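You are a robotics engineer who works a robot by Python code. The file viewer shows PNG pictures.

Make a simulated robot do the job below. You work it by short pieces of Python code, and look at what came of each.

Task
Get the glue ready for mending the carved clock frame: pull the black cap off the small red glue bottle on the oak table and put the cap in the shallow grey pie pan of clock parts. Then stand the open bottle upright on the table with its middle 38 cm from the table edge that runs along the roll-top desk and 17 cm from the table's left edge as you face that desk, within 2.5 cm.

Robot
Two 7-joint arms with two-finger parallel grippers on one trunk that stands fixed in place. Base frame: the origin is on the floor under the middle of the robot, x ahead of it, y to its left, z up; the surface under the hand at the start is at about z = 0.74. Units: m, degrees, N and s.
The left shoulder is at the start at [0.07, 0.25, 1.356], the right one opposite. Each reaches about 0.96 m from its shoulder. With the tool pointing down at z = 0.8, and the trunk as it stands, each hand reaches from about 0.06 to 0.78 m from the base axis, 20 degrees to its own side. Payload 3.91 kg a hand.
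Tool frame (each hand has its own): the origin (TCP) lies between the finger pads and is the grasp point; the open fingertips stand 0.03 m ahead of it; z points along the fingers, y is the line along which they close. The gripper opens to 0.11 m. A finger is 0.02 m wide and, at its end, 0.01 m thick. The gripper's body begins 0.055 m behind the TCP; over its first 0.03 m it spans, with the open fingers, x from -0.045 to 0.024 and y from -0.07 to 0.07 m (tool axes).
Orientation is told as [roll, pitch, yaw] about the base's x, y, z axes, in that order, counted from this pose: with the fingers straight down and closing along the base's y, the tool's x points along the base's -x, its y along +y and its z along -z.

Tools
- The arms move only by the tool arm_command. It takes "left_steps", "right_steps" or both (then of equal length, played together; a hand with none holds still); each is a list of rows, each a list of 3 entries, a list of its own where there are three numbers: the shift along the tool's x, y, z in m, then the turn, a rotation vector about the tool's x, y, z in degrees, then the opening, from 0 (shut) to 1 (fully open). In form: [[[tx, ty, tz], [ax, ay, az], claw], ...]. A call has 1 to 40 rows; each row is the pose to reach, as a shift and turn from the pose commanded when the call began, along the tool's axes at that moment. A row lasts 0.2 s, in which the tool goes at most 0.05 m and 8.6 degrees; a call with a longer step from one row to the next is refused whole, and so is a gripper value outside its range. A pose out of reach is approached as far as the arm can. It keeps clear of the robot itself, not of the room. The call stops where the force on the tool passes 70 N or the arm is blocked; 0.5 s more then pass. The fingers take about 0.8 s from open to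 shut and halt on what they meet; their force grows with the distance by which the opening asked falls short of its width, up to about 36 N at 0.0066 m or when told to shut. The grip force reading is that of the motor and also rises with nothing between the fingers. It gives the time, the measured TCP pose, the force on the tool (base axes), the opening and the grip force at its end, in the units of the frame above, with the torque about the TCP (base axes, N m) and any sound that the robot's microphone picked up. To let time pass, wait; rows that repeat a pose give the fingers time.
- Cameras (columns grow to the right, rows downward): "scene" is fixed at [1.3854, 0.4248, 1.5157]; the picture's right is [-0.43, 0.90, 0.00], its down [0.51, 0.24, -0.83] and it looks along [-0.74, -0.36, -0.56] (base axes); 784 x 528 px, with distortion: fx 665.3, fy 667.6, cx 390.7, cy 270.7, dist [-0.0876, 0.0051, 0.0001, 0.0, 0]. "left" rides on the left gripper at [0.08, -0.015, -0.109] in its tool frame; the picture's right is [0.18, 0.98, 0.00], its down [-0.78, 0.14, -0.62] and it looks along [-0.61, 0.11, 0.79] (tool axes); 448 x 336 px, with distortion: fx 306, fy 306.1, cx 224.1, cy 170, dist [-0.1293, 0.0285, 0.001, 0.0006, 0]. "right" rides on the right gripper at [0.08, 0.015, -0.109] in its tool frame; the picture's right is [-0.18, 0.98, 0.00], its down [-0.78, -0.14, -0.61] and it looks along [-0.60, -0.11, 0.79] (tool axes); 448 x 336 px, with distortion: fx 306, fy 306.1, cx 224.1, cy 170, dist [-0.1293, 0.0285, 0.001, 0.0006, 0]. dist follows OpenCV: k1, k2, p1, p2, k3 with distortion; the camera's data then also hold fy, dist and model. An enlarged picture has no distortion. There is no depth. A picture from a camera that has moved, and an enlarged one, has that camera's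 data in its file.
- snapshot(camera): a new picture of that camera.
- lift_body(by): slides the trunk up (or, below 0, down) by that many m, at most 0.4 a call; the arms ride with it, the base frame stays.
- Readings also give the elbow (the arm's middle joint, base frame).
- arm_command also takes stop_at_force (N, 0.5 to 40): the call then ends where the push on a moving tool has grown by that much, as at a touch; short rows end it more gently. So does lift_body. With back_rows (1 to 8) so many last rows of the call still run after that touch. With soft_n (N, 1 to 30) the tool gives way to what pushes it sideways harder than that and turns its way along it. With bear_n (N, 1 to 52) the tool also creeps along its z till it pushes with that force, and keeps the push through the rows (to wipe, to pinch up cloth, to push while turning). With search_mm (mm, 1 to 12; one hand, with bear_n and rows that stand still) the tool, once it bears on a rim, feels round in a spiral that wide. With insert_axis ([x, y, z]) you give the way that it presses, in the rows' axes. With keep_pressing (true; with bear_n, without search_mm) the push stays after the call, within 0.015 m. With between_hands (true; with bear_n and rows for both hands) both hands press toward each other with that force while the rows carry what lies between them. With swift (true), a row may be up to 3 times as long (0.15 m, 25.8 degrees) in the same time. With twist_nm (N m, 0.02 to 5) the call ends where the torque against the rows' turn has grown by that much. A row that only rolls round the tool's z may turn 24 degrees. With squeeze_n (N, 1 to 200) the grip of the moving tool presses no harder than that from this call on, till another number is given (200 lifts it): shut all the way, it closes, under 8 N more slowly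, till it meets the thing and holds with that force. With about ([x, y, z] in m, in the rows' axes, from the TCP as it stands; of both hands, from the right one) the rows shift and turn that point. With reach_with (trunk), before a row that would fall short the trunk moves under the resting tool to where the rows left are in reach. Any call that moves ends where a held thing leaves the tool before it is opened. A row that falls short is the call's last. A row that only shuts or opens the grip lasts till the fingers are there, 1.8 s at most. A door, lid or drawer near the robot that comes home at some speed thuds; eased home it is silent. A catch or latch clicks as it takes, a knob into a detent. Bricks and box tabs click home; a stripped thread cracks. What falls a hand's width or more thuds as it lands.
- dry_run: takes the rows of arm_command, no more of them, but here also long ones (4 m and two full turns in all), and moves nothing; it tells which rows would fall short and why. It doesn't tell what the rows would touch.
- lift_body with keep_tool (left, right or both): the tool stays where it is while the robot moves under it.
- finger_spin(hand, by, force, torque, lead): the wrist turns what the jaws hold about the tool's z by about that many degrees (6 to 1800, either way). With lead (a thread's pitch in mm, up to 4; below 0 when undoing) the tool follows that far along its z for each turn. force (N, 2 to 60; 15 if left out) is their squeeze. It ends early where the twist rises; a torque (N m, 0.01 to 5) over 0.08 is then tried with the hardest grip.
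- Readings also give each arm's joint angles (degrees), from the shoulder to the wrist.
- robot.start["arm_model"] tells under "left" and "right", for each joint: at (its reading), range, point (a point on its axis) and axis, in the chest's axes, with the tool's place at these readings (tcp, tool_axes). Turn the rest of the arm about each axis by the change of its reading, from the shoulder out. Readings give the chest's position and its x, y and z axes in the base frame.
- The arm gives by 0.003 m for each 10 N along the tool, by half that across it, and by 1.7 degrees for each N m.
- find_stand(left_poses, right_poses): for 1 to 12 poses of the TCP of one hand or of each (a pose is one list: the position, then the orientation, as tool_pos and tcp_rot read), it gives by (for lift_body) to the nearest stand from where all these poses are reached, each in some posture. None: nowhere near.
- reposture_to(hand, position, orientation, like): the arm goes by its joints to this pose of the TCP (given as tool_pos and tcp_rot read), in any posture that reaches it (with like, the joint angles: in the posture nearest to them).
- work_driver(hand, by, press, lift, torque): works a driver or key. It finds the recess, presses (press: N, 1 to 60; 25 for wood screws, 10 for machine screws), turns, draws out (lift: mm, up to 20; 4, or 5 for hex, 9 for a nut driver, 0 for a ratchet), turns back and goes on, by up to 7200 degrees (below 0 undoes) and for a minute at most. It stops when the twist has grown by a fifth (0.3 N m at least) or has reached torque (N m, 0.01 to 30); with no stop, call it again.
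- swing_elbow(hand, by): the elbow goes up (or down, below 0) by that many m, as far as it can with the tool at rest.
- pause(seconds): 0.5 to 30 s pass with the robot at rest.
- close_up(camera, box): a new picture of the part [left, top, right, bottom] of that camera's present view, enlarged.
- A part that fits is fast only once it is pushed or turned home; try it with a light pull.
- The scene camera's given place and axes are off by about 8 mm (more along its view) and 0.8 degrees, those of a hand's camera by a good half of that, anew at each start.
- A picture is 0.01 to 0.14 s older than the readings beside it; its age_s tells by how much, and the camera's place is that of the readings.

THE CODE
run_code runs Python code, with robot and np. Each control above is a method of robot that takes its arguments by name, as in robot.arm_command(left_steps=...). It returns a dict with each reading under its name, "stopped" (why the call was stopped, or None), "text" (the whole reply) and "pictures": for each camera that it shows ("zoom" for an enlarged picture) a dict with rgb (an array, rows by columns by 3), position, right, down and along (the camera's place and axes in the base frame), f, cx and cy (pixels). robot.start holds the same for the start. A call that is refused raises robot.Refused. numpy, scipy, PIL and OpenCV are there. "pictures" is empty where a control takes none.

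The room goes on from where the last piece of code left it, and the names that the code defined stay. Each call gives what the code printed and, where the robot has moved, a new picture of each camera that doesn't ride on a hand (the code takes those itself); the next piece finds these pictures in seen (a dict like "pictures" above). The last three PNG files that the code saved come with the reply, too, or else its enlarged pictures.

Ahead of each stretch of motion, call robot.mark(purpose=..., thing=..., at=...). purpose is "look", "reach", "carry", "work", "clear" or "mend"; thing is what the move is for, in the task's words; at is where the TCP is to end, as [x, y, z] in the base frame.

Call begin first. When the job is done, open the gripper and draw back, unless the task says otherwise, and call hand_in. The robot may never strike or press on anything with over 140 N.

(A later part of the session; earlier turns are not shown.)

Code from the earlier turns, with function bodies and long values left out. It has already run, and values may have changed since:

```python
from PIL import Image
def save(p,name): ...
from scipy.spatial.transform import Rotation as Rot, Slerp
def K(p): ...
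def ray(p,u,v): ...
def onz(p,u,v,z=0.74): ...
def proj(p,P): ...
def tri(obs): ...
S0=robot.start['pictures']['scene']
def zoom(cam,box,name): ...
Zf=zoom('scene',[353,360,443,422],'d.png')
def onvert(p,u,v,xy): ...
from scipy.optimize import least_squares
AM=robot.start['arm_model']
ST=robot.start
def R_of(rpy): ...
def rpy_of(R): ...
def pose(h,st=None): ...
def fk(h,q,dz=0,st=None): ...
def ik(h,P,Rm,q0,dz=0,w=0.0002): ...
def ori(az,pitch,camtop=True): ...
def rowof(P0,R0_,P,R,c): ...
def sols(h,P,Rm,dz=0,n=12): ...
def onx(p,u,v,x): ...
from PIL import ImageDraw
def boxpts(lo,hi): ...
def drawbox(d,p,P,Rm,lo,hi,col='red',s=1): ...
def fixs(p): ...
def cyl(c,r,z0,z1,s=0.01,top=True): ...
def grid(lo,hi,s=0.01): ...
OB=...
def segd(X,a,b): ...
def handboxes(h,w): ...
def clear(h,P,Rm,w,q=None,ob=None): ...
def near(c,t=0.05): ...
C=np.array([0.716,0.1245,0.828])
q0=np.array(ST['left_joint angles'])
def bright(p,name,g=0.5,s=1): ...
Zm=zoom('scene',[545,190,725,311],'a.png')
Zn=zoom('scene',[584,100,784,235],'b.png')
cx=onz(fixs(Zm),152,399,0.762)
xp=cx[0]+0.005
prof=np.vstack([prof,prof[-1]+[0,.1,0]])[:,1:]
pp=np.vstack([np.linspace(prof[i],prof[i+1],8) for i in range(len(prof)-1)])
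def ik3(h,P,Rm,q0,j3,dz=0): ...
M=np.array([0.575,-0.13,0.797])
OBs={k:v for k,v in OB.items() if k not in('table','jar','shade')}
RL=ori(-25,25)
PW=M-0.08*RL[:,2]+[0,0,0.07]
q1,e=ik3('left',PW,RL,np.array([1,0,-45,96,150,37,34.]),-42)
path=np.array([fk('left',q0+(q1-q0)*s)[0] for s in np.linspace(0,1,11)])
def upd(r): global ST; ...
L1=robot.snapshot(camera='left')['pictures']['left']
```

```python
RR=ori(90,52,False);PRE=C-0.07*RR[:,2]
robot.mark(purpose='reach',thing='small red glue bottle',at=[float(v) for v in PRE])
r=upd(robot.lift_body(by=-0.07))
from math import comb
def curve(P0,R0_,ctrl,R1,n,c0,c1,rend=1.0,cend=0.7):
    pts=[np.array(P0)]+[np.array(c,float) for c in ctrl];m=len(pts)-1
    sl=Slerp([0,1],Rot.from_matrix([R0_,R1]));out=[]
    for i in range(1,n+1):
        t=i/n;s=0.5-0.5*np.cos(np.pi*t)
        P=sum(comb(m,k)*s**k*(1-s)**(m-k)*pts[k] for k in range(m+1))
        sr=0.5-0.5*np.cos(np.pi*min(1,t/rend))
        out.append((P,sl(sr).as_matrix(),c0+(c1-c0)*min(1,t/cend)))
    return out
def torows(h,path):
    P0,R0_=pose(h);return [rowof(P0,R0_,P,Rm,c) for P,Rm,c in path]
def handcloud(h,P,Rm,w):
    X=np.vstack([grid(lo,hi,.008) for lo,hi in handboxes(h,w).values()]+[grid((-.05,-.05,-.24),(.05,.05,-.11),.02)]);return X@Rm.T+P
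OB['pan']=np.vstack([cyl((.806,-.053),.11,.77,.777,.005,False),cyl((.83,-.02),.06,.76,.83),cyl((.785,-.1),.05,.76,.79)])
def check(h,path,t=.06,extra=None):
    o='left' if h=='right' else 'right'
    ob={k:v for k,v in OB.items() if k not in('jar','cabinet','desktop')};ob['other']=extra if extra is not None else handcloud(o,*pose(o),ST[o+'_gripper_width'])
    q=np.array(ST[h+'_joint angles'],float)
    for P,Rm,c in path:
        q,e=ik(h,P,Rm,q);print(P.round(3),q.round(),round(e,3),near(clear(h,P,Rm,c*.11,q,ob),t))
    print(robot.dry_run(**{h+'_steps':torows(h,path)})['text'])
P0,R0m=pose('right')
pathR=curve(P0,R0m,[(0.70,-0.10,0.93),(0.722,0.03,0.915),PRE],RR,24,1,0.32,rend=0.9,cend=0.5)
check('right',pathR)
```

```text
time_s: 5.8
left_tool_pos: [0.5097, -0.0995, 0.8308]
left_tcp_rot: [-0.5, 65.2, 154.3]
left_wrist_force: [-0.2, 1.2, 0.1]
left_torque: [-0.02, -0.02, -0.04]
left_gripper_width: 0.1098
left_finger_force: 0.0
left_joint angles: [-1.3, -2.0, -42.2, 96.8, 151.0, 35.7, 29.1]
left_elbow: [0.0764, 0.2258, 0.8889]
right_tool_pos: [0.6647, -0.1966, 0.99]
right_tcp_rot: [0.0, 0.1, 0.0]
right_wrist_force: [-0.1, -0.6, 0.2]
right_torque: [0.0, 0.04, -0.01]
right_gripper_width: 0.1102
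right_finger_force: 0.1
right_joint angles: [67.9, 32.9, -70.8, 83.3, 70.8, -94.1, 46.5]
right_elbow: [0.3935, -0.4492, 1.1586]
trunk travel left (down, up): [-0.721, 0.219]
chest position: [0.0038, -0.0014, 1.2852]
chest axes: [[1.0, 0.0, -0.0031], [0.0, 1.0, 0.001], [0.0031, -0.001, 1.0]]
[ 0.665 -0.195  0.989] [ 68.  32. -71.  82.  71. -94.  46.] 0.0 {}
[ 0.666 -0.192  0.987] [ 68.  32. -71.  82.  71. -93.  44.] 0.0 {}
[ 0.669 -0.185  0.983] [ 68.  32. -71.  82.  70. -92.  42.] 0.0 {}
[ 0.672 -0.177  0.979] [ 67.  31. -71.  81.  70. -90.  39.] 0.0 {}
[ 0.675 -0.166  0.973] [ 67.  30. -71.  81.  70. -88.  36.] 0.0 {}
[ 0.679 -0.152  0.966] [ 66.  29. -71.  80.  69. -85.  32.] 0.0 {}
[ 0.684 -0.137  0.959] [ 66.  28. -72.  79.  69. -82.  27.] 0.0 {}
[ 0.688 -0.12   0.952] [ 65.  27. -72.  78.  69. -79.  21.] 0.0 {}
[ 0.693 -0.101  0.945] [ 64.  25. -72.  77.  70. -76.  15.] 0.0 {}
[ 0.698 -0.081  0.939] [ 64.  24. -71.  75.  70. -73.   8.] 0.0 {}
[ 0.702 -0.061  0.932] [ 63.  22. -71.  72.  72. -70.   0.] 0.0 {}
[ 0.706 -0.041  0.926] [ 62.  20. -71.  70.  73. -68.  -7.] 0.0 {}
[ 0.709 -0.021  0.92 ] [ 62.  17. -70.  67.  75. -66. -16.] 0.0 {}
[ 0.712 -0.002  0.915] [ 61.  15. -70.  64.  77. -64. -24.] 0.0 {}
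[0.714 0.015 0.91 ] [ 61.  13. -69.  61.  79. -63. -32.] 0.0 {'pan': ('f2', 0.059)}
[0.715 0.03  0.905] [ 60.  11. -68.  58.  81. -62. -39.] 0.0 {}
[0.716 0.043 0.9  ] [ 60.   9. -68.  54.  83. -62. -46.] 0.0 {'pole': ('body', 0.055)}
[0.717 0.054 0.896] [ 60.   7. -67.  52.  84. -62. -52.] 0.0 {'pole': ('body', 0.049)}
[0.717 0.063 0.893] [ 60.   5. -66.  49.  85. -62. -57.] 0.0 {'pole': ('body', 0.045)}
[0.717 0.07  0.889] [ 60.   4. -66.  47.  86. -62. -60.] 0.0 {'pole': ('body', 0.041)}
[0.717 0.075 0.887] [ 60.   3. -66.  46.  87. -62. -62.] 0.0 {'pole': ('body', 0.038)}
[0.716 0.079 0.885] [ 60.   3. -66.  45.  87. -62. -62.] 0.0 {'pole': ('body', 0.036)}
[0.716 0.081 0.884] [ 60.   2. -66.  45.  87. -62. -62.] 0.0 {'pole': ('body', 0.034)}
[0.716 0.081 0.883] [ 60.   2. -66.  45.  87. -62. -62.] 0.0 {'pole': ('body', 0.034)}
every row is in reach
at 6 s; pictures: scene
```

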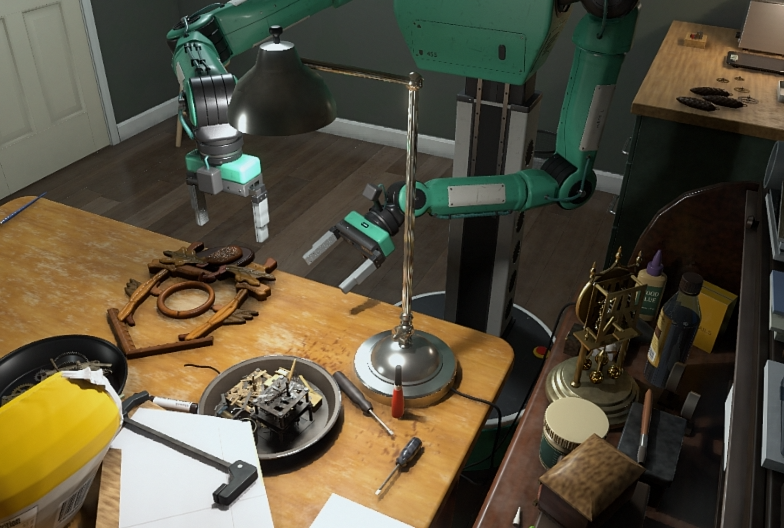

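```python
r=upd(robot.arm_command(right_steps=torows('right',pathR)))
R1=robot.snapshot(camera='right')['pictures']['right'];bright(R1,'a.png',0.8,2)
Z1=zoom('scene',[290,270,490,430],'b.png')
```

```text
time_s: 11.7
left_tool_pos: [0.5098, -0.0985, 0.8313]
left_tcp_rot: [0.0, 65.0, 155.0]
left_wrist_force: [0.1, 0.0, -0.8]
left_torque: [-0.03, -0.03, -0.01]
left_gripper_width: 0.1098
left_finger_force: 0.0
left_joint angles: [-1.4, -2.2, -42.1, 96.7, 150.9, 35.9, 29.2]
left_elbow: [0.0739, 0.2201, 0.8829]
right_tool_pos: [0.7152, 0.0822, 0.8832]
right_tcp_rot: [-0.3, -38.0, 90.1]
right_wrist_force: [-1.1, -0.5, 0.8]
right_torque: [0.01, 0.01, -0.02]
right_gripper_width: 0.0347
right_finger_force: 0.1
right_joint angles: [58.9, 3.4, -65.4, 47.8, 85.1, -61.6, -60.6]
right_elbow: [0.4166, -0.2562, 1.0882]
right joints allow a turn about the tool's z of: [230.0, -110.0]
trunk travel left (down, up): [-0.721, 0.219]
chest position: [0.005, 0.0003, 1.2864]
chest axes: [[1.0, 0.0, -0.0034], [0.0, 1.0, 0.0002], [0.0034, -0.0002, 1.0]]
at 12 s; pictures: scene, a.png, b.png
```

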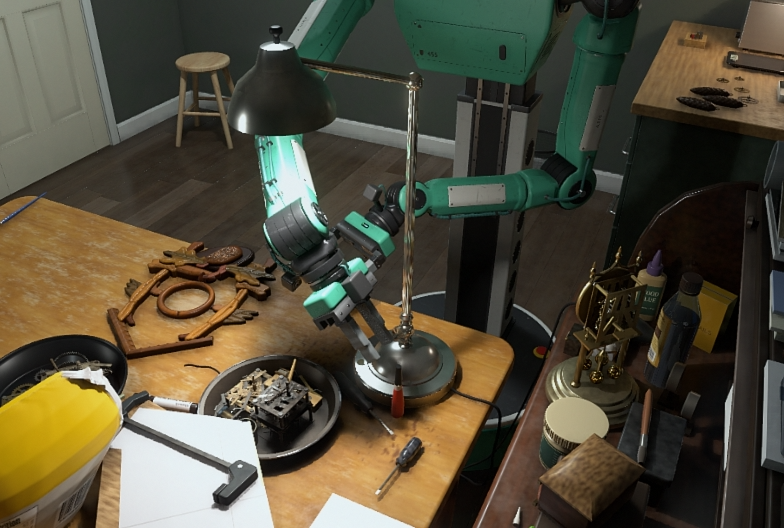

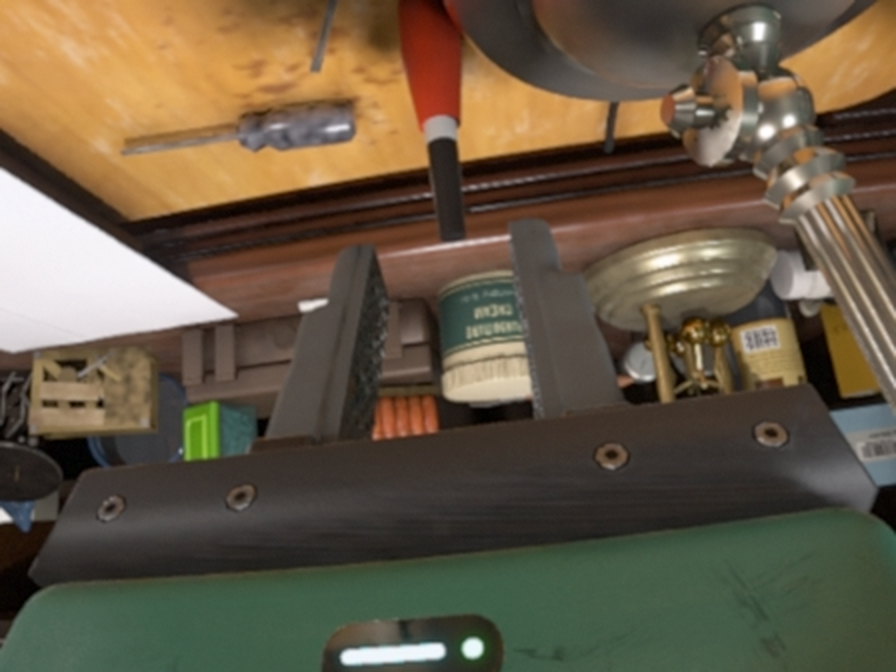

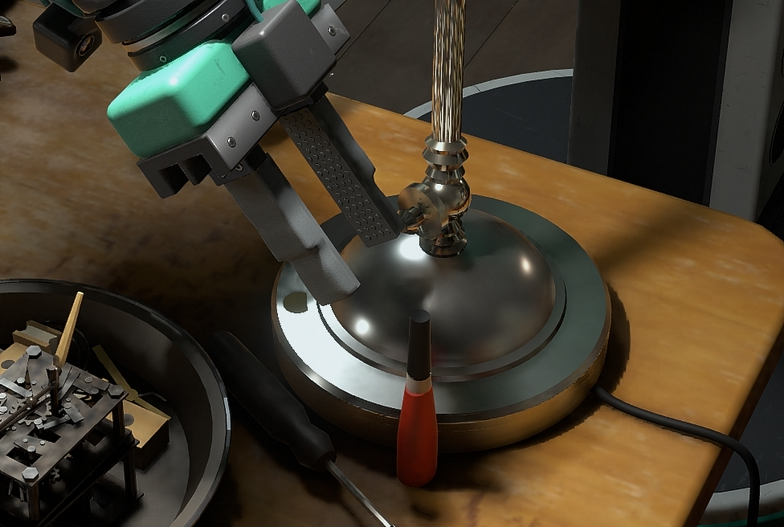

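```python
def overlay(p,h,name,s=1,g=0.7,extra=None):
    a=(255*(np.array(p['rgb'])/255.)**g).astype(np.uint8);im=Image.fromarray(a);im=im.resize((int(im.width*s),int(im.height*s)),Image.LANCZOS);d=ImageDraw.Draw(im)
    for hh in ([h] if isinstance(h,str) else h):
        P,Rm=pose(hh);w=ST[hh+'_gripper_width']
        for sg in (1,-1):
            X=np.array([[-.01,sg*w/2,-.02],[-.01,sg*w/2,.03],[.01,sg*w/2,.03],[.01,sg*w/2,-.02]])@Rm.T+P
            uv=(proj(p,X)+.5)*s-.5;d.line([tuple(x) for x in uv],fill='lime');print(name,hh,sg,uv[1:3].round(1).tolist())
    if extra is not None:
        for u,v in (proj(p,extra)+.5)*s-.5: d.ellipse([u-3,v-3,u+3,v+3],outline='cyan')
    im.save(name)
Z2=robot.close_up(camera='right',box=[130,30,320,172])['pictures']['zoom'];overlay(Z2,'right','a.png',2)
Z3=fixs(robot.close_up(camera='scene',box=[320,310,470,425])['pictures']['zoom']);overlay(Z3,'right','b.png',1.5)
print('captop',tri([(fixs(Zf),397,54),(R1,453/2,239/2)]),'capbot',tri([(fixs(Zf),394,203),(R1,442/2,143/2)]))
print('pole',tri([(fixs(Z1),446,155),(R1,808/2,187/2)]))
```

```text
a.png right 1 [[600.3, 530.2], [580.0, 379.8]]
a.png right -1 [[317.1, 573.6], [275.3, 430.2]]
b.png right 1 [[583.3, 228.9], [518.1, 251.3]]
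b.png right -1 [[513.8, 325.0], [447.7, 346.7]]
captop (array([0.7159, 0.1248, 0.842 ]), [np.float64(0.0009362188411035364), np.float64(0.0009362188411033367)]) capbot (array([0.7162, 0.1252, 0.8071]), [np.float64(0.0014923824880747523), np.float64(0.0014923824880748936)])
pole (array([0.6225, 0.0945, 0.856 ]), [np.float64(0.00019838652730596484), np.float64(0.0001983865273060125)])
at 12 s; pictures: a.png, b.png
```

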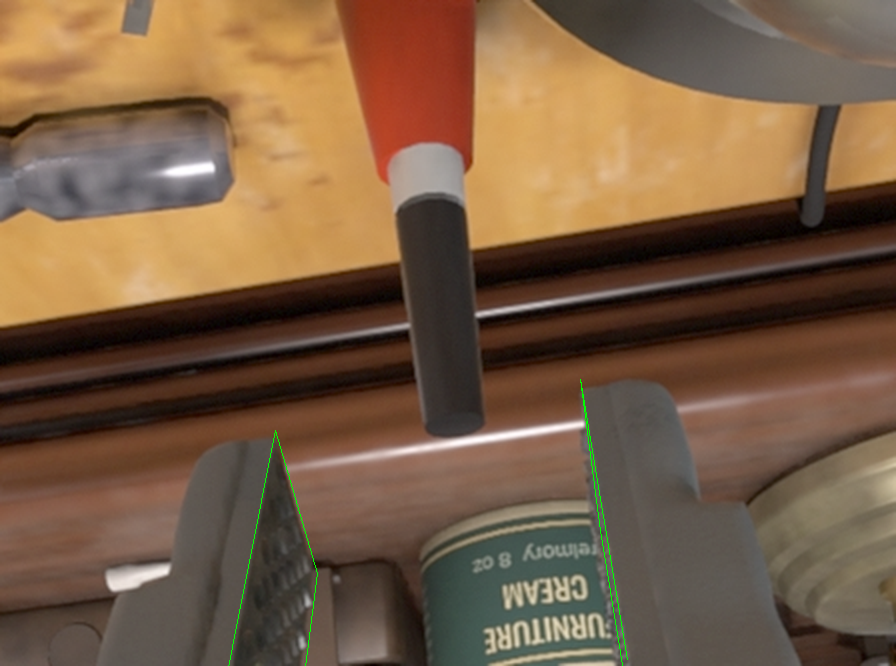

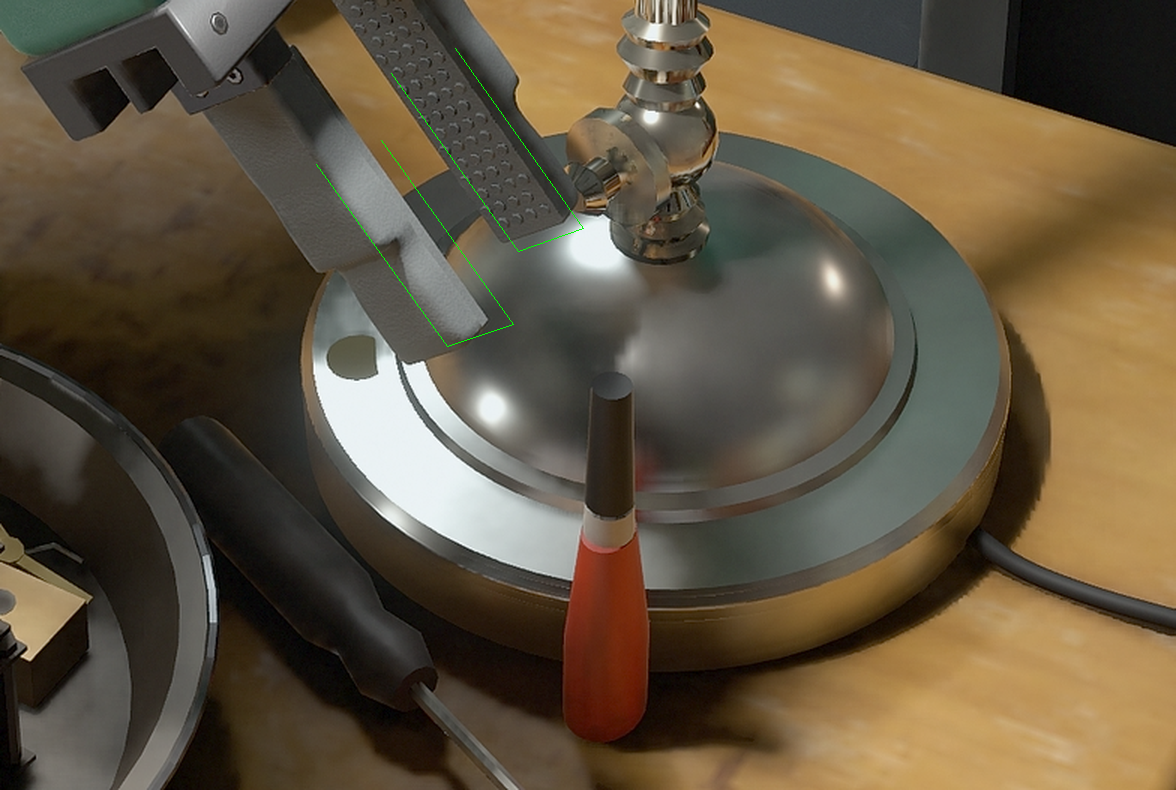

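```python
SC=Rot.from_rotvec(np.array(S0['down'])*0.0107-np.array(S0['right'])*0.0025).as_matrix()
print('captop',tri([(fixs(Zf),397,54),(Z2,454/2,423/2)]),'capbot',tri([(fixs(Zf),394,203),(Z2,431/2,210/2)]))
C=np.array([0.7163,0.1278,0.8275]);G=C-0.017*RR[:,2]
P0,R0m=pose('right')
path=curve(P0,R0m,[G],RR,8,0.32,0.24,cend=1)
robot.mark(purpose='reach',thing='black cap of the small red glue bottle',at=[float(v) for v in G])
r=upd(robot.arm_command(right_steps=torows('right',path)))
Z2=robot.close_up(camera='right',box=[130,30,320,172])['pictures']['zoom'];overlay(Z2,'right','a.png',2,extra=[C])
Z3=fixs(robot.close_up(camera='scene',box=[320,310,470,425])['pictures']['zoom']);overlay(Z3,'right','b.png',1.5,extra=[C])
```

```text
captop (array([0.7158, 0.1274, 0.8404]), [np.float64(0.000456301308003857), np.float64(0.0004563013080037003)]) capbot (array([0.7162, 0.1281, 0.806 ]), [np.float64(0.0012935100011137396), np.float64(0.0012935100011139027)])
time_s: 13.9
left_tool_pos: [0.5097, -0.0987, 0.8315]
left_tcp_rot: [0.0, 65.0, 155.0]
left_wrist_force: [1.1, 0.4, -0.3]
left_torque: [0.0, -0.06, -0.03]
left_gripper_width: 0.1098
left_finger_force: 0.0
left_joint angles: [-1.4, -2.2, -42.1, 96.7, 150.9, 35.9, 29.1]
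left_elbow: [0.0736, 0.2182, 0.887]
right_tool_pos: [0.7156, 0.1175, 0.8397]
right_tcp_rot: [0.1, -38.1, 89.9]
right_wrist_force: [0.3, 1.1, 0.2]
right_torque: [0.0, 0.0, -0.01]
right_gripper_width: 0.0262
right_finger_force: 0.2
right_joint angles: [58.2, -5.3, -64.2, 33.0, 85.5, -58.7, -68.6]
right_elbow: [0.4137, -0.1955, 1.0842]
right joints allow a turn about the tool's z of: [240.0, -100.0]
trunk travel left (down, up): [-0.721, 0.219]
chest position: [0.0049, 0.0005, 1.2864]
chest axes: [[1.0, 0.0, -0.0034], [0.0, 1.0, 0.0], [0.0034, 0.0, 1.0]]
a.png right 1 [[571.9, 530.1], [549.6, 379.2]]
a.png right -1 [[356.7, 562.8], [318.0, 417.3]]
b.png right 1 [[706.3, 430.2], [640.2, 449.8]]
b.png right -1 [[657.4, 506.3], [590.6, 525.3]]
at 14 s; pictures: scene, a.png, b.png
```

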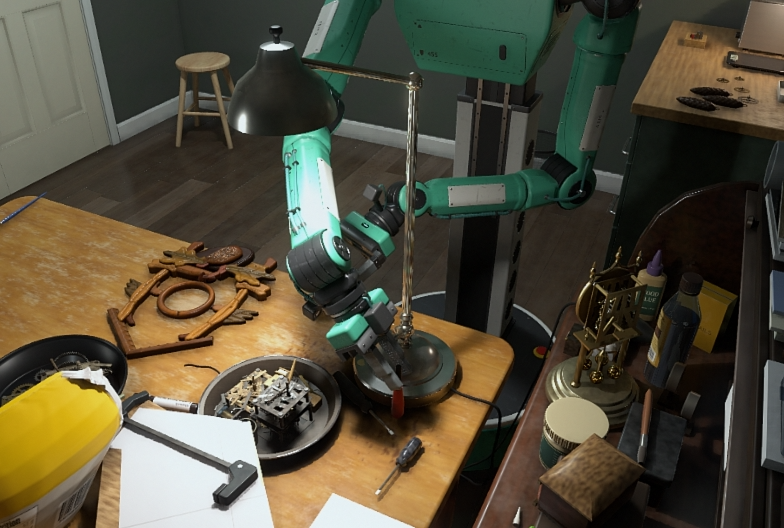

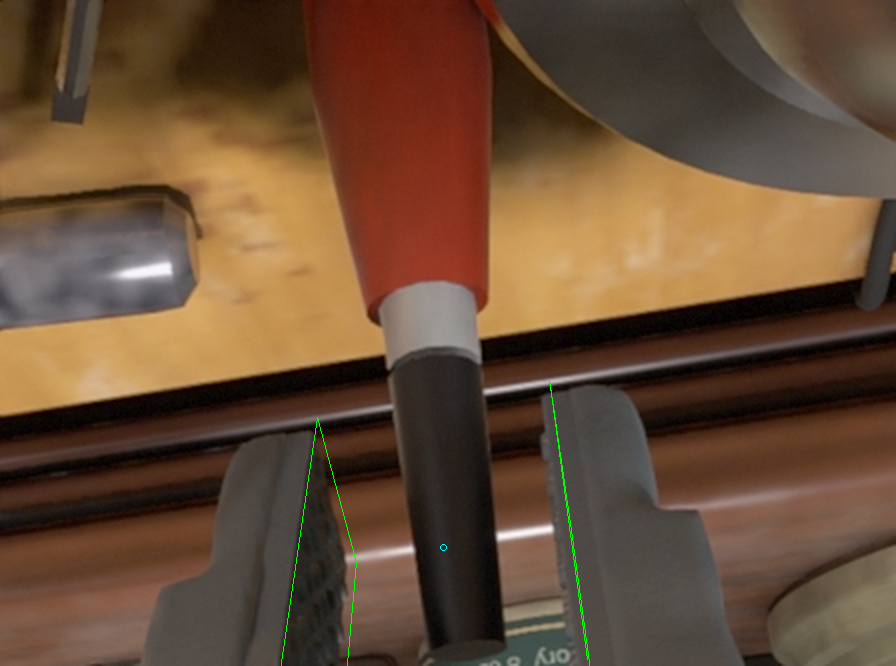

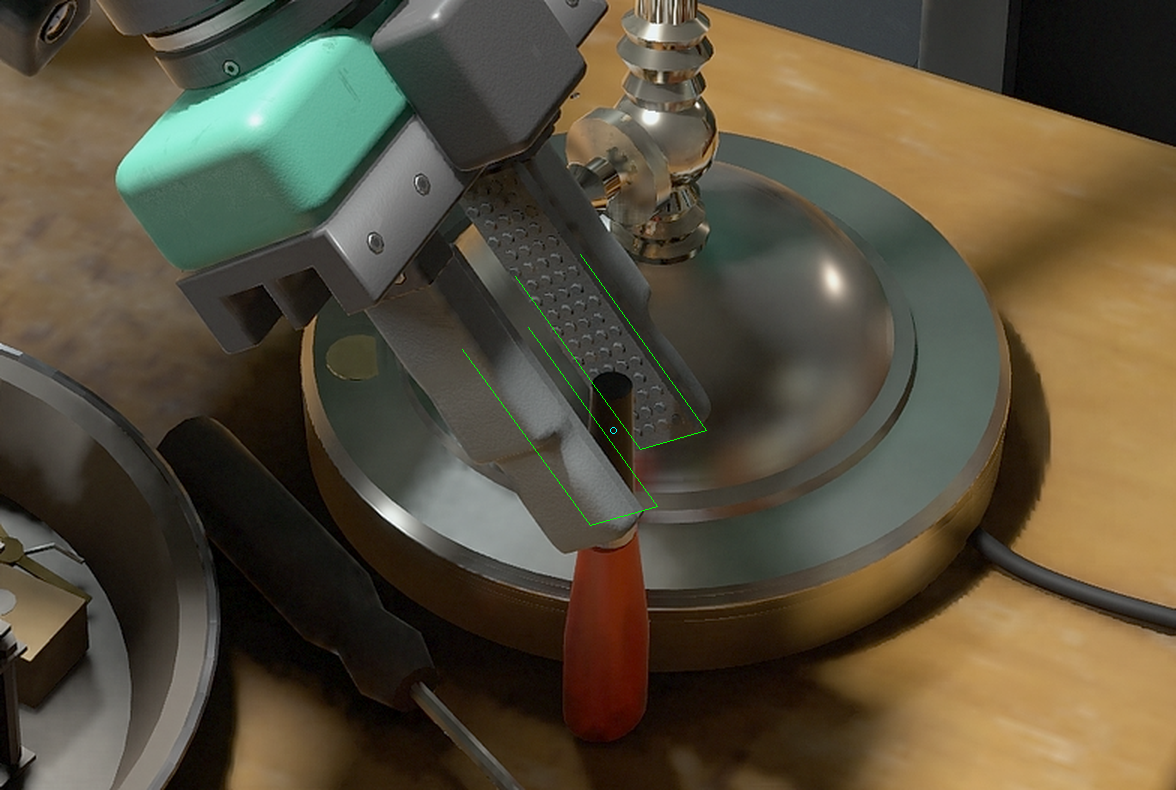

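```python
Zbody=Z2
r=upd(robot.arm_command(right_steps=[[[0,0.001,0],[0,0,0],0.19],[[0,0.001,0],[0,0,0],0.0]],squeeze_n=25))
Z2=robot.close_up(camera='right',box=[100,0,360,195])['pictures']['zoom'];overlay(Z2,'right','a.png',2,extra=[C])
Z3=fixs(robot.close_up(camera='scene',box=[320,310,470,425])['pictures']['zoom']);overlay(Z3,'right','b.png',1.5,extra=[C])
print('body width seen from right',np.linalg.norm(onvert(Zbody,313/2,90/2,C[:2])-onvert(Zbody,492/2,60/2,C[:2])),onvert(Zbody,402/2,75/2,C[:2]))
```

```text
time_s: 15.4
left_tool_pos: [0.5098, -0.0987, 0.8315]
left_tcp_rot: [0.1, 65.0, 155.0]
left_wrist_force: [-0.8, 0.3, 0.1]
left_torque: [0.0, -0.02, 0.01]
left_gripper_width: 0.1098
left_finger_force: 0.0
left_joint angles: [-1.4, -2.2, -42.1, 96.7, 150.9, 35.9, 29.1]
left_elbow: [0.0736, 0.2182, 0.887]
right_tool_pos: [0.7148, 0.1181, 0.8404]
right_tcp_rot: [0.4, -38.1, 89.7]
right_wrist_force: [-0.5, -0.5, 0.6]
right_torque: [0.02, -0.03, 0.0]
right_gripper_width: 0.0102
right_finger_force: 21.9
right_joint angles: [58.1, -5.3, -64.1, 33.1, 85.5, -58.9, -68.4]
right_elbow: [0.4113, -0.1971, 1.0825]
right joints allow a turn about the tool's z of: [240.0, -100.0]
trunk travel left (down, up): [-0.721, 0.219]
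chest position: [0.005, 0.0006, 1.2864]
chest axes: [[1.0, 0.0, -0.0034], [0.0, 1.0, -0.0001], [0.0034, 0.0001, 1.0]]
a.png right 1 [[471.1, 510.5], [451.9, 405.7]]
a.png right -1 [[411.9, 519.3], [388.1, 416.0]]
b.png right 1 [[695.7, 449.0], [629.5, 468.3]]
b.png right -1 [[676.7, 478.7], [610.2, 497.9]]
body width seen from right 0.021355550403557473 [0.7145 0.128  0.7685]
at 15 s; pictures: scene, a.png, b.png
```

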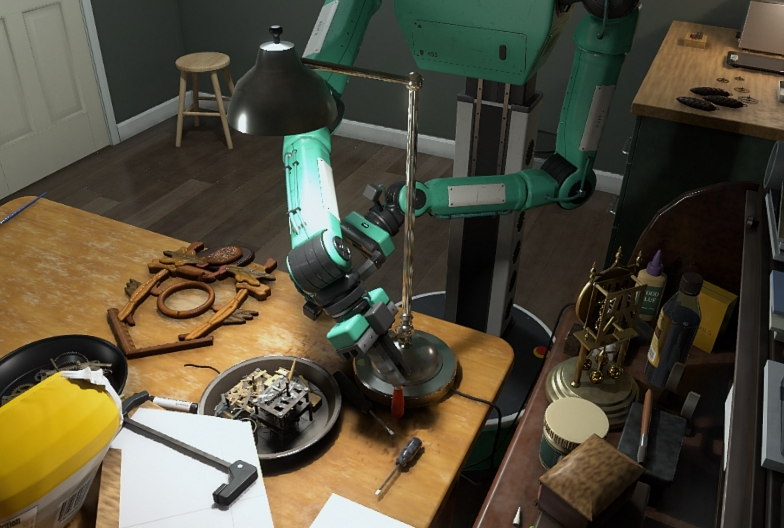

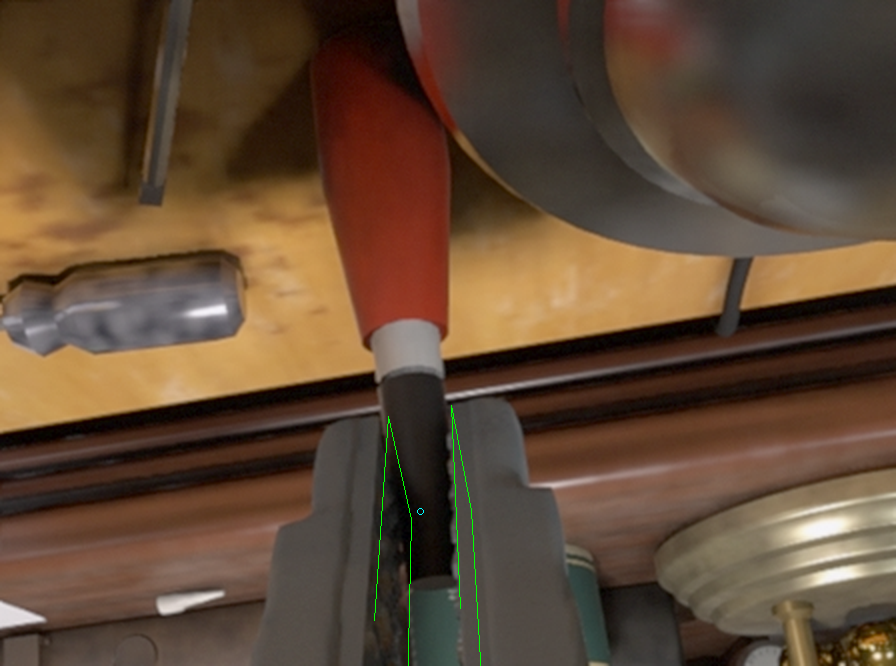

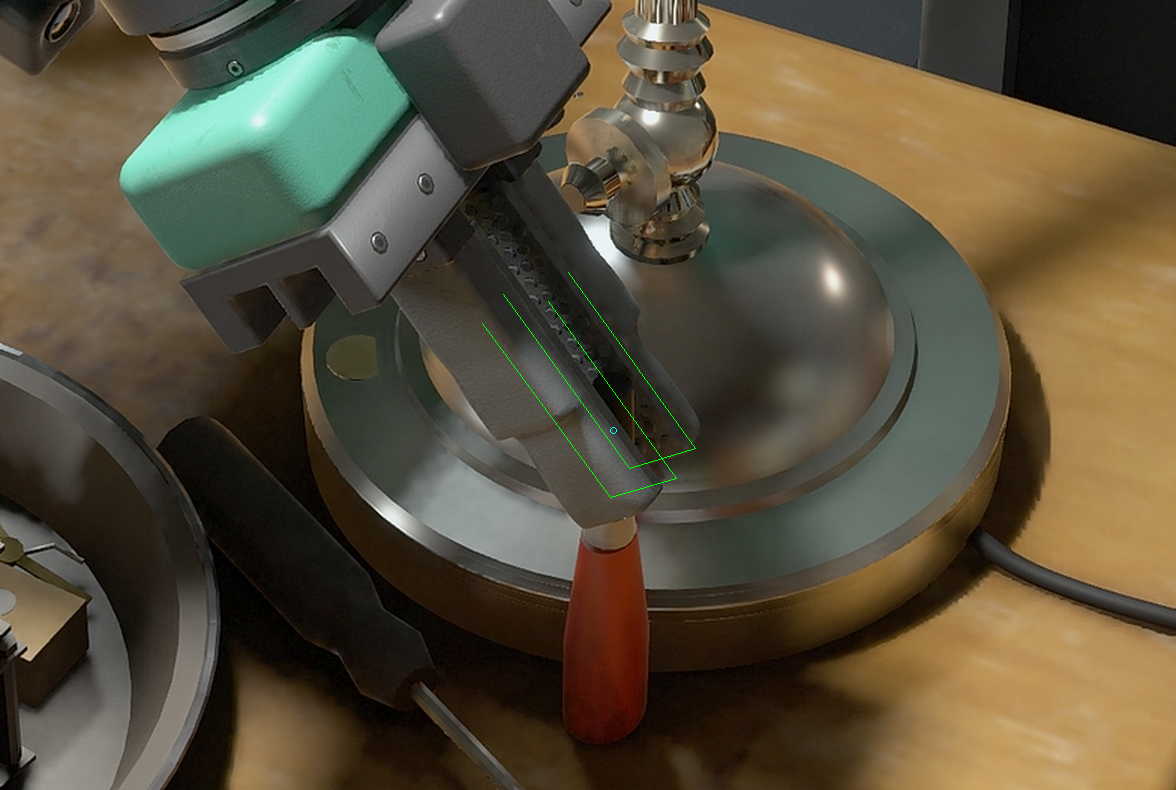

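```python
P0,R0m=pose('right');Bb=np.array([0.7150,0.128,0.7385])
BinR=R0m.T@(Bb-P0);UinR=R0m.T@np.array([0,0,1.])
HG=0.024
GM=M-[0,0,HG]-RR@BinR
pathR=curve(P0,R0m,[P0+[0.004,0,0.06],P0+[0.012,-0.02,0.085],(0.725,-0.07,0.91),(0.66,-0.15,0.895),GM],RR,24,0,0)
check('right',pathR)
for P,Rm,c in pathR:
    b=P+Rm@BinR;print(b.round(3),{k:round(segd(OB[k],b+[0,0,.011],b+[0,0,.09])-.012,3) for k in('lampbase','pan','pole')})
# handover clearance
PLg=M-0.016*RL[:,2]
print(clear('right',GM,RR,.01,None,{'l':handcloud('left',PLg,RL,.04)}))
```

```text
[0.715 0.118 0.842] [ 58.  -6. -64.  31.  86. -59. -70.] 0.0 {'pole': ('body', 0.023), 'lampbase': ('f1', 0.047), 'pan': ('cam', 0.048), 'other': ('fore', 0.057)}
[0.715 0.118 0.845] [ 59.  -6. -64.  32.  86. -59. -69.] 0.0 {'pole': ('body', 0.023), 'lampbase': ('f1', 0.051), 'pan': ('cam', 0.049), 'other': ('fore', 0.059)}
[0.716 0.118 0.851] [ 59.  -5. -64.  33.  86. -60. -68.] 0.0 {'pole': ('body', 0.024), 'lampbase': ('f1', 0.056), 'pan': ('cam', 0.052)}
[0.716 0.117 0.859] [ 59.  -5. -64.  35.  85. -60. -67.] 0.0 {'pole': ('body', 0.025), 'pan': ('cam', 0.055)}
[0.717 0.115 0.868] [ 59.  -4. -64.  36.  85. -61. -66.] 0.0 {'pole': ('body', 0.025)}
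[0.718 0.111 0.877] [ 60.  -3. -64.  39.  85. -61. -64.] 0.0 {'pole': ('body', 0.026)}
[0.719 0.103 0.886] [ 60.  -1. -64.  41.  85. -62. -63.] 0.0 {'pole': ('body', 0.028)}
[0.72  0.092 0.893] [ 60.   1. -64.  44.  85. -63. -62.] 0.0 {'pole': ('body', 0.031)}
[0.719 0.076 0.9  ] [ 60.   3. -64.  47.  85. -64. -61.] 0.0 {'pole': ('body', 0.04)}
[0.718 0.056 0.904] [ 59.   6. -64.  50.  86. -65. -60.] 0.0 {'pole': ('body', 0.055)}
[0.715 0.031 0.907] [ 59.  10. -63.  54.  86. -65. -60.] 0.0 {}
[0.709 0.003 0.908] [ 58.  14. -63.  58.  86. -66. -60.] 0.0 {}
[ 0.702 -0.026  0.907] [ 56.  17. -62.  62.  87. -67. -60.] 0.0 {}
[ 0.691 -0.054  0.904] [ 55.  21. -62.  66.  88. -67. -60.] 0.0 {}
[ 0.678 -0.079  0.901] [ 53.  25. -61.  70.  88. -67. -61.] 0.0 {}
[ 0.664 -0.1    0.897] [ 52.  29. -61.  73.  89. -67. -61.] 0.0 {}
[ 0.648 -0.117  0.893] [ 50.  32. -61.  77.  89. -66. -60.] 0.0 {}
[ 0.631 -0.128  0.889] [ 48.  34. -60.  80.  89. -65. -60.] 0.0 {}
[ 0.616 -0.136  0.885] [ 47.  36. -60.  83.  89. -65. -59.] 0.0 {}
[ 0.602 -0.139  0.881] [ 45.  38. -60.  86.  88. -64. -58.] 0.0 {}
[ 0.59  -0.14   0.879] [ 44.  39. -61.  88.  88. -63. -57.] 0.0 {}
[ 0.581 -0.14   0.877] [ 44.  40. -61.  90.  87. -62. -57.] 0.0 {}
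[ 0.576 -0.14   0.875] [ 43.  40. -61.  91.  87. -62. -56.] 0.0 {}
[ 0.574 -0.14   0.875] [ 43.  40. -61.  91.  87. -62. -56.] 0.0 {'other': ('f1', 0.059)}
every row is in reach
[0.715 0.128 0.74 ] {'lampbase': np.float64(-0.0), 'pan': np.float64(0.081), 'pole': np.float64(0.071)}
[0.715 0.128 0.744] {'lampbase': np.float64(0.0), 'pan': np.float64(0.08), 'pole': np.float64(0.071)}
[0.716 0.128 0.749] {'lampbase': np.float64(0.0), 'pan': np.float64(0.08), 'pole': np.float64(0.071)}
[0.717 0.127 0.757] {'lampbase': np.float64(0.001), 'pan': np.float64(0.079), 'pole': np.float64(0.072)}
[0.717 0.125 0.766] {'lampbase': np.float64(0.006), 'pan': np.float64(0.077), 'pole': np.float64(0.072)}
[0.718 0.12  0.775] {'lampbase': np.float64(0.012), 'pan': np.float64(0.073), 'pole': np.float64(0.072)}
[0.719 0.113 0.784] {'lampbase': np.float64(0.02), 'pan': np.float64(0.067), 'pole': np.float64(0.071)}
[0.72  0.102 0.792] {'lampbase': np.float64(0.027), 'pan': np.float64(0.06), 'pole': np.float64(0.07)}
[0.72  0.086 0.798] {'lampbase': np.float64(0.033), 'pan': np.float64(0.051), 'pole': np.float64(0.07)}
[0.718 0.065 0.803] {'lampbase': np.float64(0.039), 'pan': np.float64(0.04), 'pole': np.float64(0.073)}
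[0.715 0.041 0.805] {'lampbase': np.float64(0.043), 'pan': np.float64(0.032), 'pole': np.float64(0.08)}
[0.71  0.013 0.806] {'lampbase': np.float64(0.05), 'pan': np.float64(0.028), 'pole': np.float64(0.093)}
[ 0.702 -0.016  0.805] {'lampbase': np.float64(0.059), 'pan': np.float64(0.027), 'pole': np.float64(0.109)}
[ 0.692 -0.044  0.802] {'lampbase': np.float64(0.072), 'pan': np.float64(0.025), 'pole': np.float64(0.128)}
[ 0.679 -0.069  0.799] {'lampbase': np.float64(0.086), 'pan': np.float64(0.026), 'pole': np.float64(0.147)}
[ 0.664 -0.091  0.795] {'lampbase': np.float64(0.1), 'pan': np.float64(0.035), 'pole': np.float64(0.163)}
[ 0.648 -0.107  0.791] {'lampbase': np.float64(0.111), 'pan': np.float64(0.05), 'pole': np.float64(0.177)}
[ 0.632 -0.119  0.787] {'lampbase': np.float64(0.12), 'pan': np.float64(0.067), 'pole': np.float64(0.187)}
[ 0.617 -0.126  0.783] {'lampbase': np.float64(0.126), 'pan': np.float64(0.082), 'pole': np.float64(0.194)}
[ 0.603 -0.129  0.78 ] {'lampbase': np.float64(0.13), 'pan': np.float64(0.096), 'pole': np.float64(0.198)}
[ 0.591 -0.131  0.777] {'lampbase': np.float64(0.132), 'pan': np.float64(0.107), 'pole': np.float64(0.201)}
[ 0.582 -0.131  0.775] {'lampbase': np.float64(0.133), 'pan': np.float64(0.115), 'pole': np.float64(0.202)}
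[ 0.577 -0.13   0.773] {'lampbase': np.float64(0.133), 'pan': np.float64(0.12), 'pole': np.float64(0.203)}
[ 0.575 -0.13   0.773] {'lampbase': np.float64(0.133), 'pan': np.float64(0.122), 'pole': np.float64(0.203)}
{'l': ('f1', 0.03)}
at 15 s; pictures: scene
```

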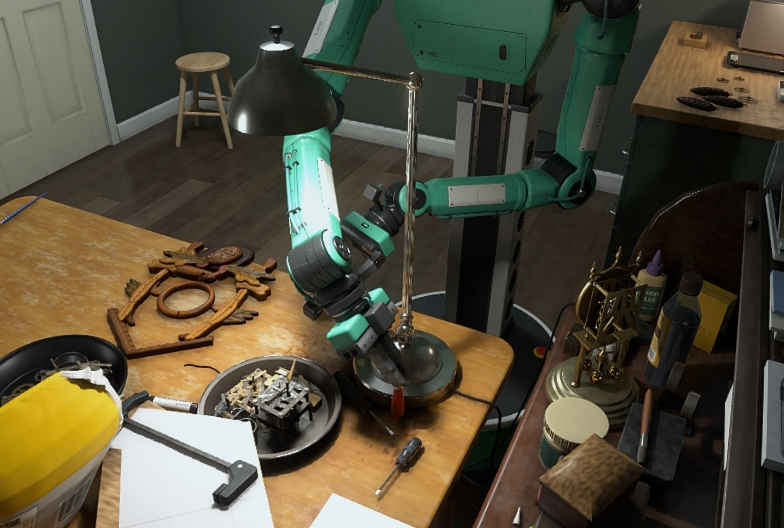

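```python
pathR=curve(P0,R0m,[P0+[0.008,0,0.06],P0+[0.012,-0.02,0.085],(0.725,-0.07,0.91),(0.66,-0.15,0.895),GM],RR,24,0,0)
robot.mark(purpose='carry',thing='small red glue bottle (to the left hand)',at=[float(v) for v in GM])
r=upd(robot.arm_command(right_steps=torows('right',pathR)))
P,Rm=pose('right');b=P+Rm@BinR;ax=np.array([b+Rm@UinR*t for t in (0,.024,.06,.1)])
R2=robot.snapshot(camera='right')['pictures']['right'];overlay(R2,'right','a.png',2,extra=ax)
L2=robot.snapshot(camera='left')['pictures']['left'];overlay(L2,'left','b.png',2,extra=ax)
Z3=fixs(robot.close_up(camera='scene',box=[230,210,420,340])['pictures']['zoom']);overlay(Z3,['right','left'],'c.png',1.5,extra=ax)
```

```text
time_s: 21.0
left_tool_pos: [0.5097, -0.0984, 0.8313]
left_tcp_rot: [-0.1, 65.0, 154.9]
left_wrist_force: [-0.8, -0.5, 0.5]
left_torque: [0.01, -0.01, 0.01]
left_gripper_width: 0.1098
left_finger_force: 0.0
left_joint angles: [-1.3, -2.2, -42.1, 96.8, 151.0, 36.0, 29.1]
left_elbow: [0.076, 0.2192, 0.8852]
right_tool_pos: [0.5744, -0.1413, 0.8759]
right_tcp_rot: [0.2, -38.0, 90.2]
right_wrist_force: [0.6, -0.7, 0.4]
right_torque: [-0.01, -0.01, -0.04]
right_gripper_width: 0.01
right_finger_force: 21.8
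right_joint angles: [45.0, 41.4, -63.7, 91.7, 88.4, -60.3, -55.9]
right_elbow: [0.2989, -0.5022, 1.0731]
right joints allow a turn about the tool's z of: [230.0, -110.0]
trunk travel left (down, up): [-0.721, 0.219]
chest position: [0.0044, -0.0024, 1.2849]
chest axes: [[1.0, 0.0, -0.0028], [0.0, 1.0, 0.0013], [0.0028, -0.0013, 1.0]]
a.png right 1 [[475.5, 293.1], [463.3, 227.9]]
a.png right -1 [[439.2, 298.6], [424.4, 234.2]]
b.png left 1 [[633.0, 323.7], [659.3, 264.2]]
b.png left -1 [[239.4, 264.6], [238.0, 196.1]]
c.png right 1 [[490.2, 341.5], [446.5, 363.3]]
c.png right -1 [[472.4, 359.2], [428.6, 380.9]]
c.png left 1 [[484.7, 337.5], [458.0, 298.5]]
c.png left -1 [[693.5, 498.8], [667.8, 459.5]]
at 21 s; pictures: scene, a.png, b.png, c.png
```

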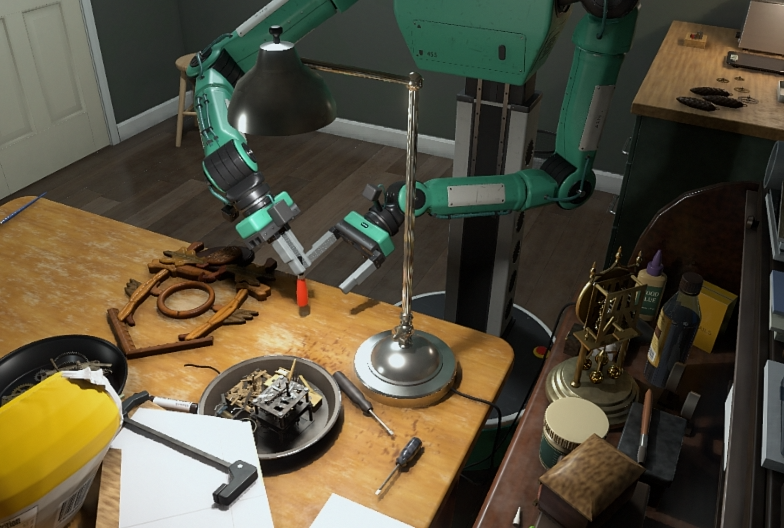

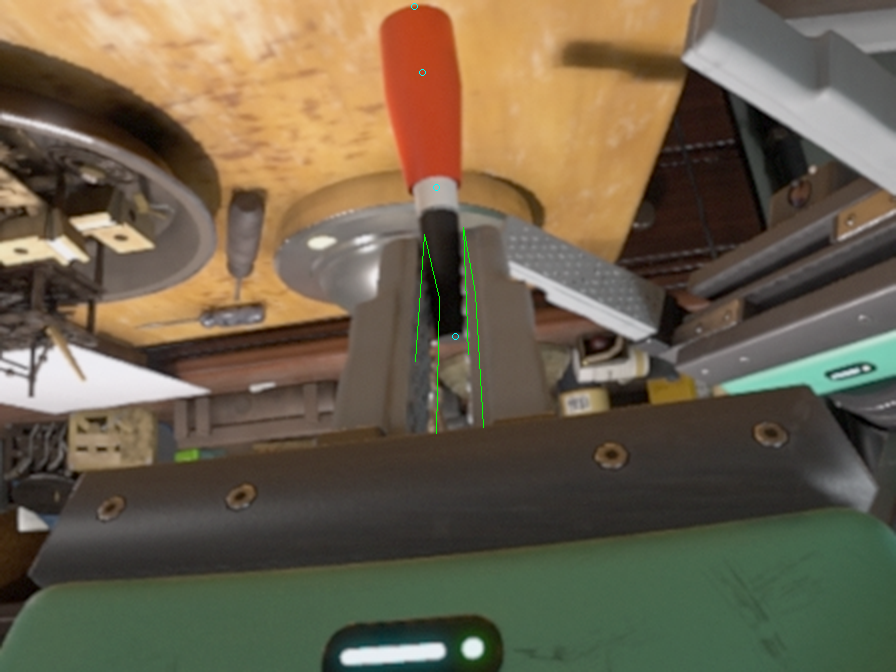

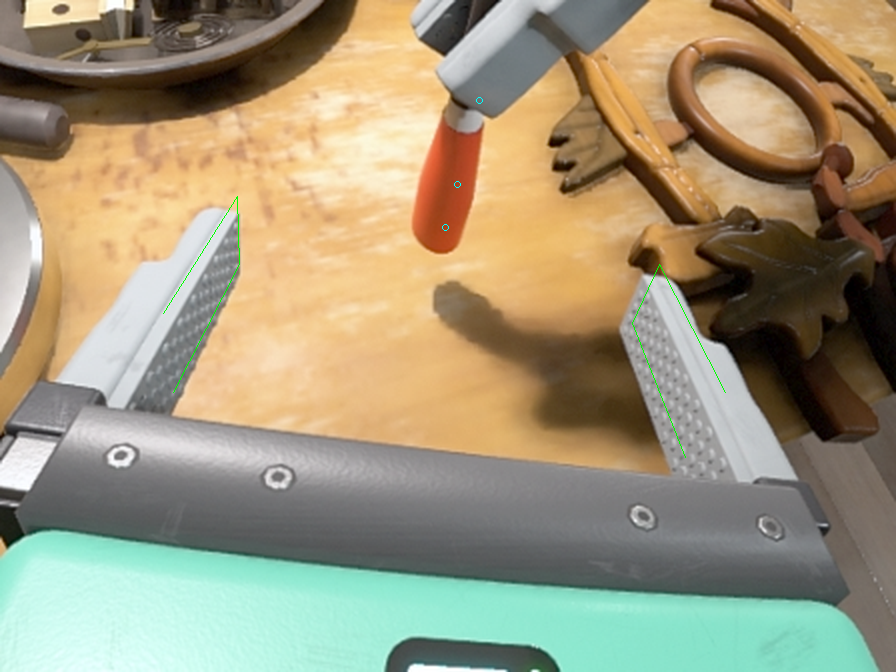

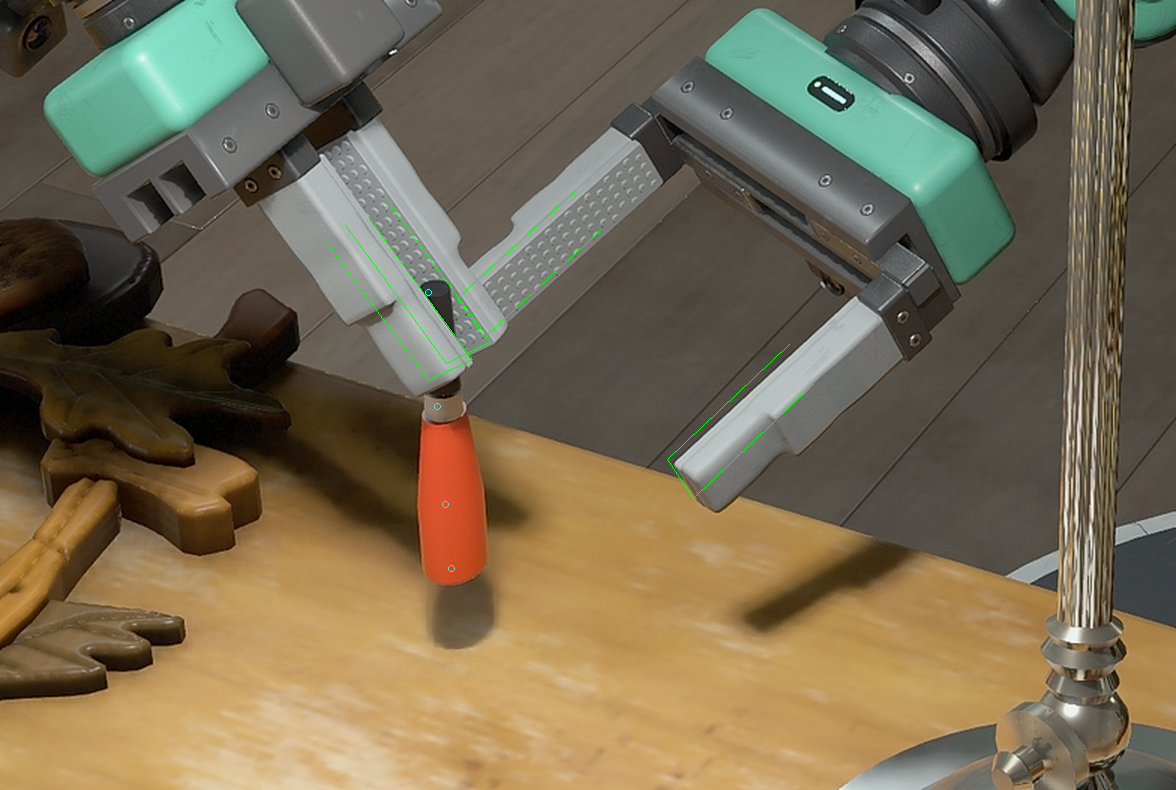

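```python
print(ax)
Mb=ax[1]-0.002*RL[:,1]
PLg=Mb-0.013*RL[:,2]
P0,R0m=pose('left')
pathL=curve(P0,R0m,[PLg],RL,9,1,0.30,cend=0.7)
print(robot.dry_run(left_steps=torows('left',pathL))['text'])
robot.mark(purpose='reach',thing='small red glue bottle',at=[float(v) for v in PLg])
r=upd(robot.arm_command(left_steps=torows('left',pathL)))
def look3(ax=None,box=[230,210,420,340]):
    global R2,L2,Z3
    R2=robot.snapshot(camera='right')['pictures']['right'];overlay(R2,'right','a.png',2,extra=ax)
    L2=robot.close_up(camera='left',box=[90,30,350,225])['pictures']['zoom'];overlay(L2,'left','b.png',2,g=1,extra=ax)
    Z3=fixs(robot.close_up(camera='scene',box=box)['pictures']['zoom']);overlay(Z3,[],'c.png',1.5,extra=ax)
look3(ax)
```

```text
[[ 0.5748 -0.1316  0.774 ]
 [ 0.5747 -0.1315  0.798 ]
 [ 0.5747 -0.1315  0.834 ]
 [ 0.5745 -0.1314  0.874 ]]
every row is in reach
time_s: 23.1
left_tool_pos: [0.5658, -0.1259, 0.804]
left_tcp_rot: [0.0, 65.0, 155.0]
left_wrist_force: [-0.5, -0.2, -0.1]
left_torque: [0.01, 0.02, -0.03]
left_gripper_width: 0.0327
left_finger_force: 0.0
left_joint angles: [5.7, -6.9, -40.0, 83.2, 150.2, 30.7, 31.3]
left_elbow: [0.1254, 0.1896, 0.8938]
right_tool_pos: [0.5745, -0.1413, 0.8759]
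right_tcp_rot: [0.2, -38.0, 90.2]
right_wrist_force: [-0.3, -0.4, 0.3]
right_torque: [0.02, -0.02, 0.02]
right_gripper_width: 0.01
right_finger_force: 21.6
right_joint angles: [45.0, 41.4, -63.7, 91.8, 88.3, -60.3, -55.8]
right_elbow: [0.2989, -0.5022, 1.0731]
left joints allow a turn about the tool's z of: [280.0, -10.0]
trunk travel left (down, up): [-0.721, 0.219]
chest position: [0.0048, -0.0026, 1.2849]
chest axes: [[1.0, 0.0, -0.0031], [0.0, 1.0, 0.0014], [0.0031, -0.0014, 1.0]]
a.png right 1 [[475.6, 293.1], [463.4, 227.9]]
a.png right -1 [[439.3, 298.6], [424.4, 234.2]]
b.png left 1 [[562.0, 420.1], [592.5, 315.9]]
b.png left -1 [[368.6, 390.9], [384.3, 281.9]]
at 23 s; pictures: scene, a.png, b.png, c.png
```

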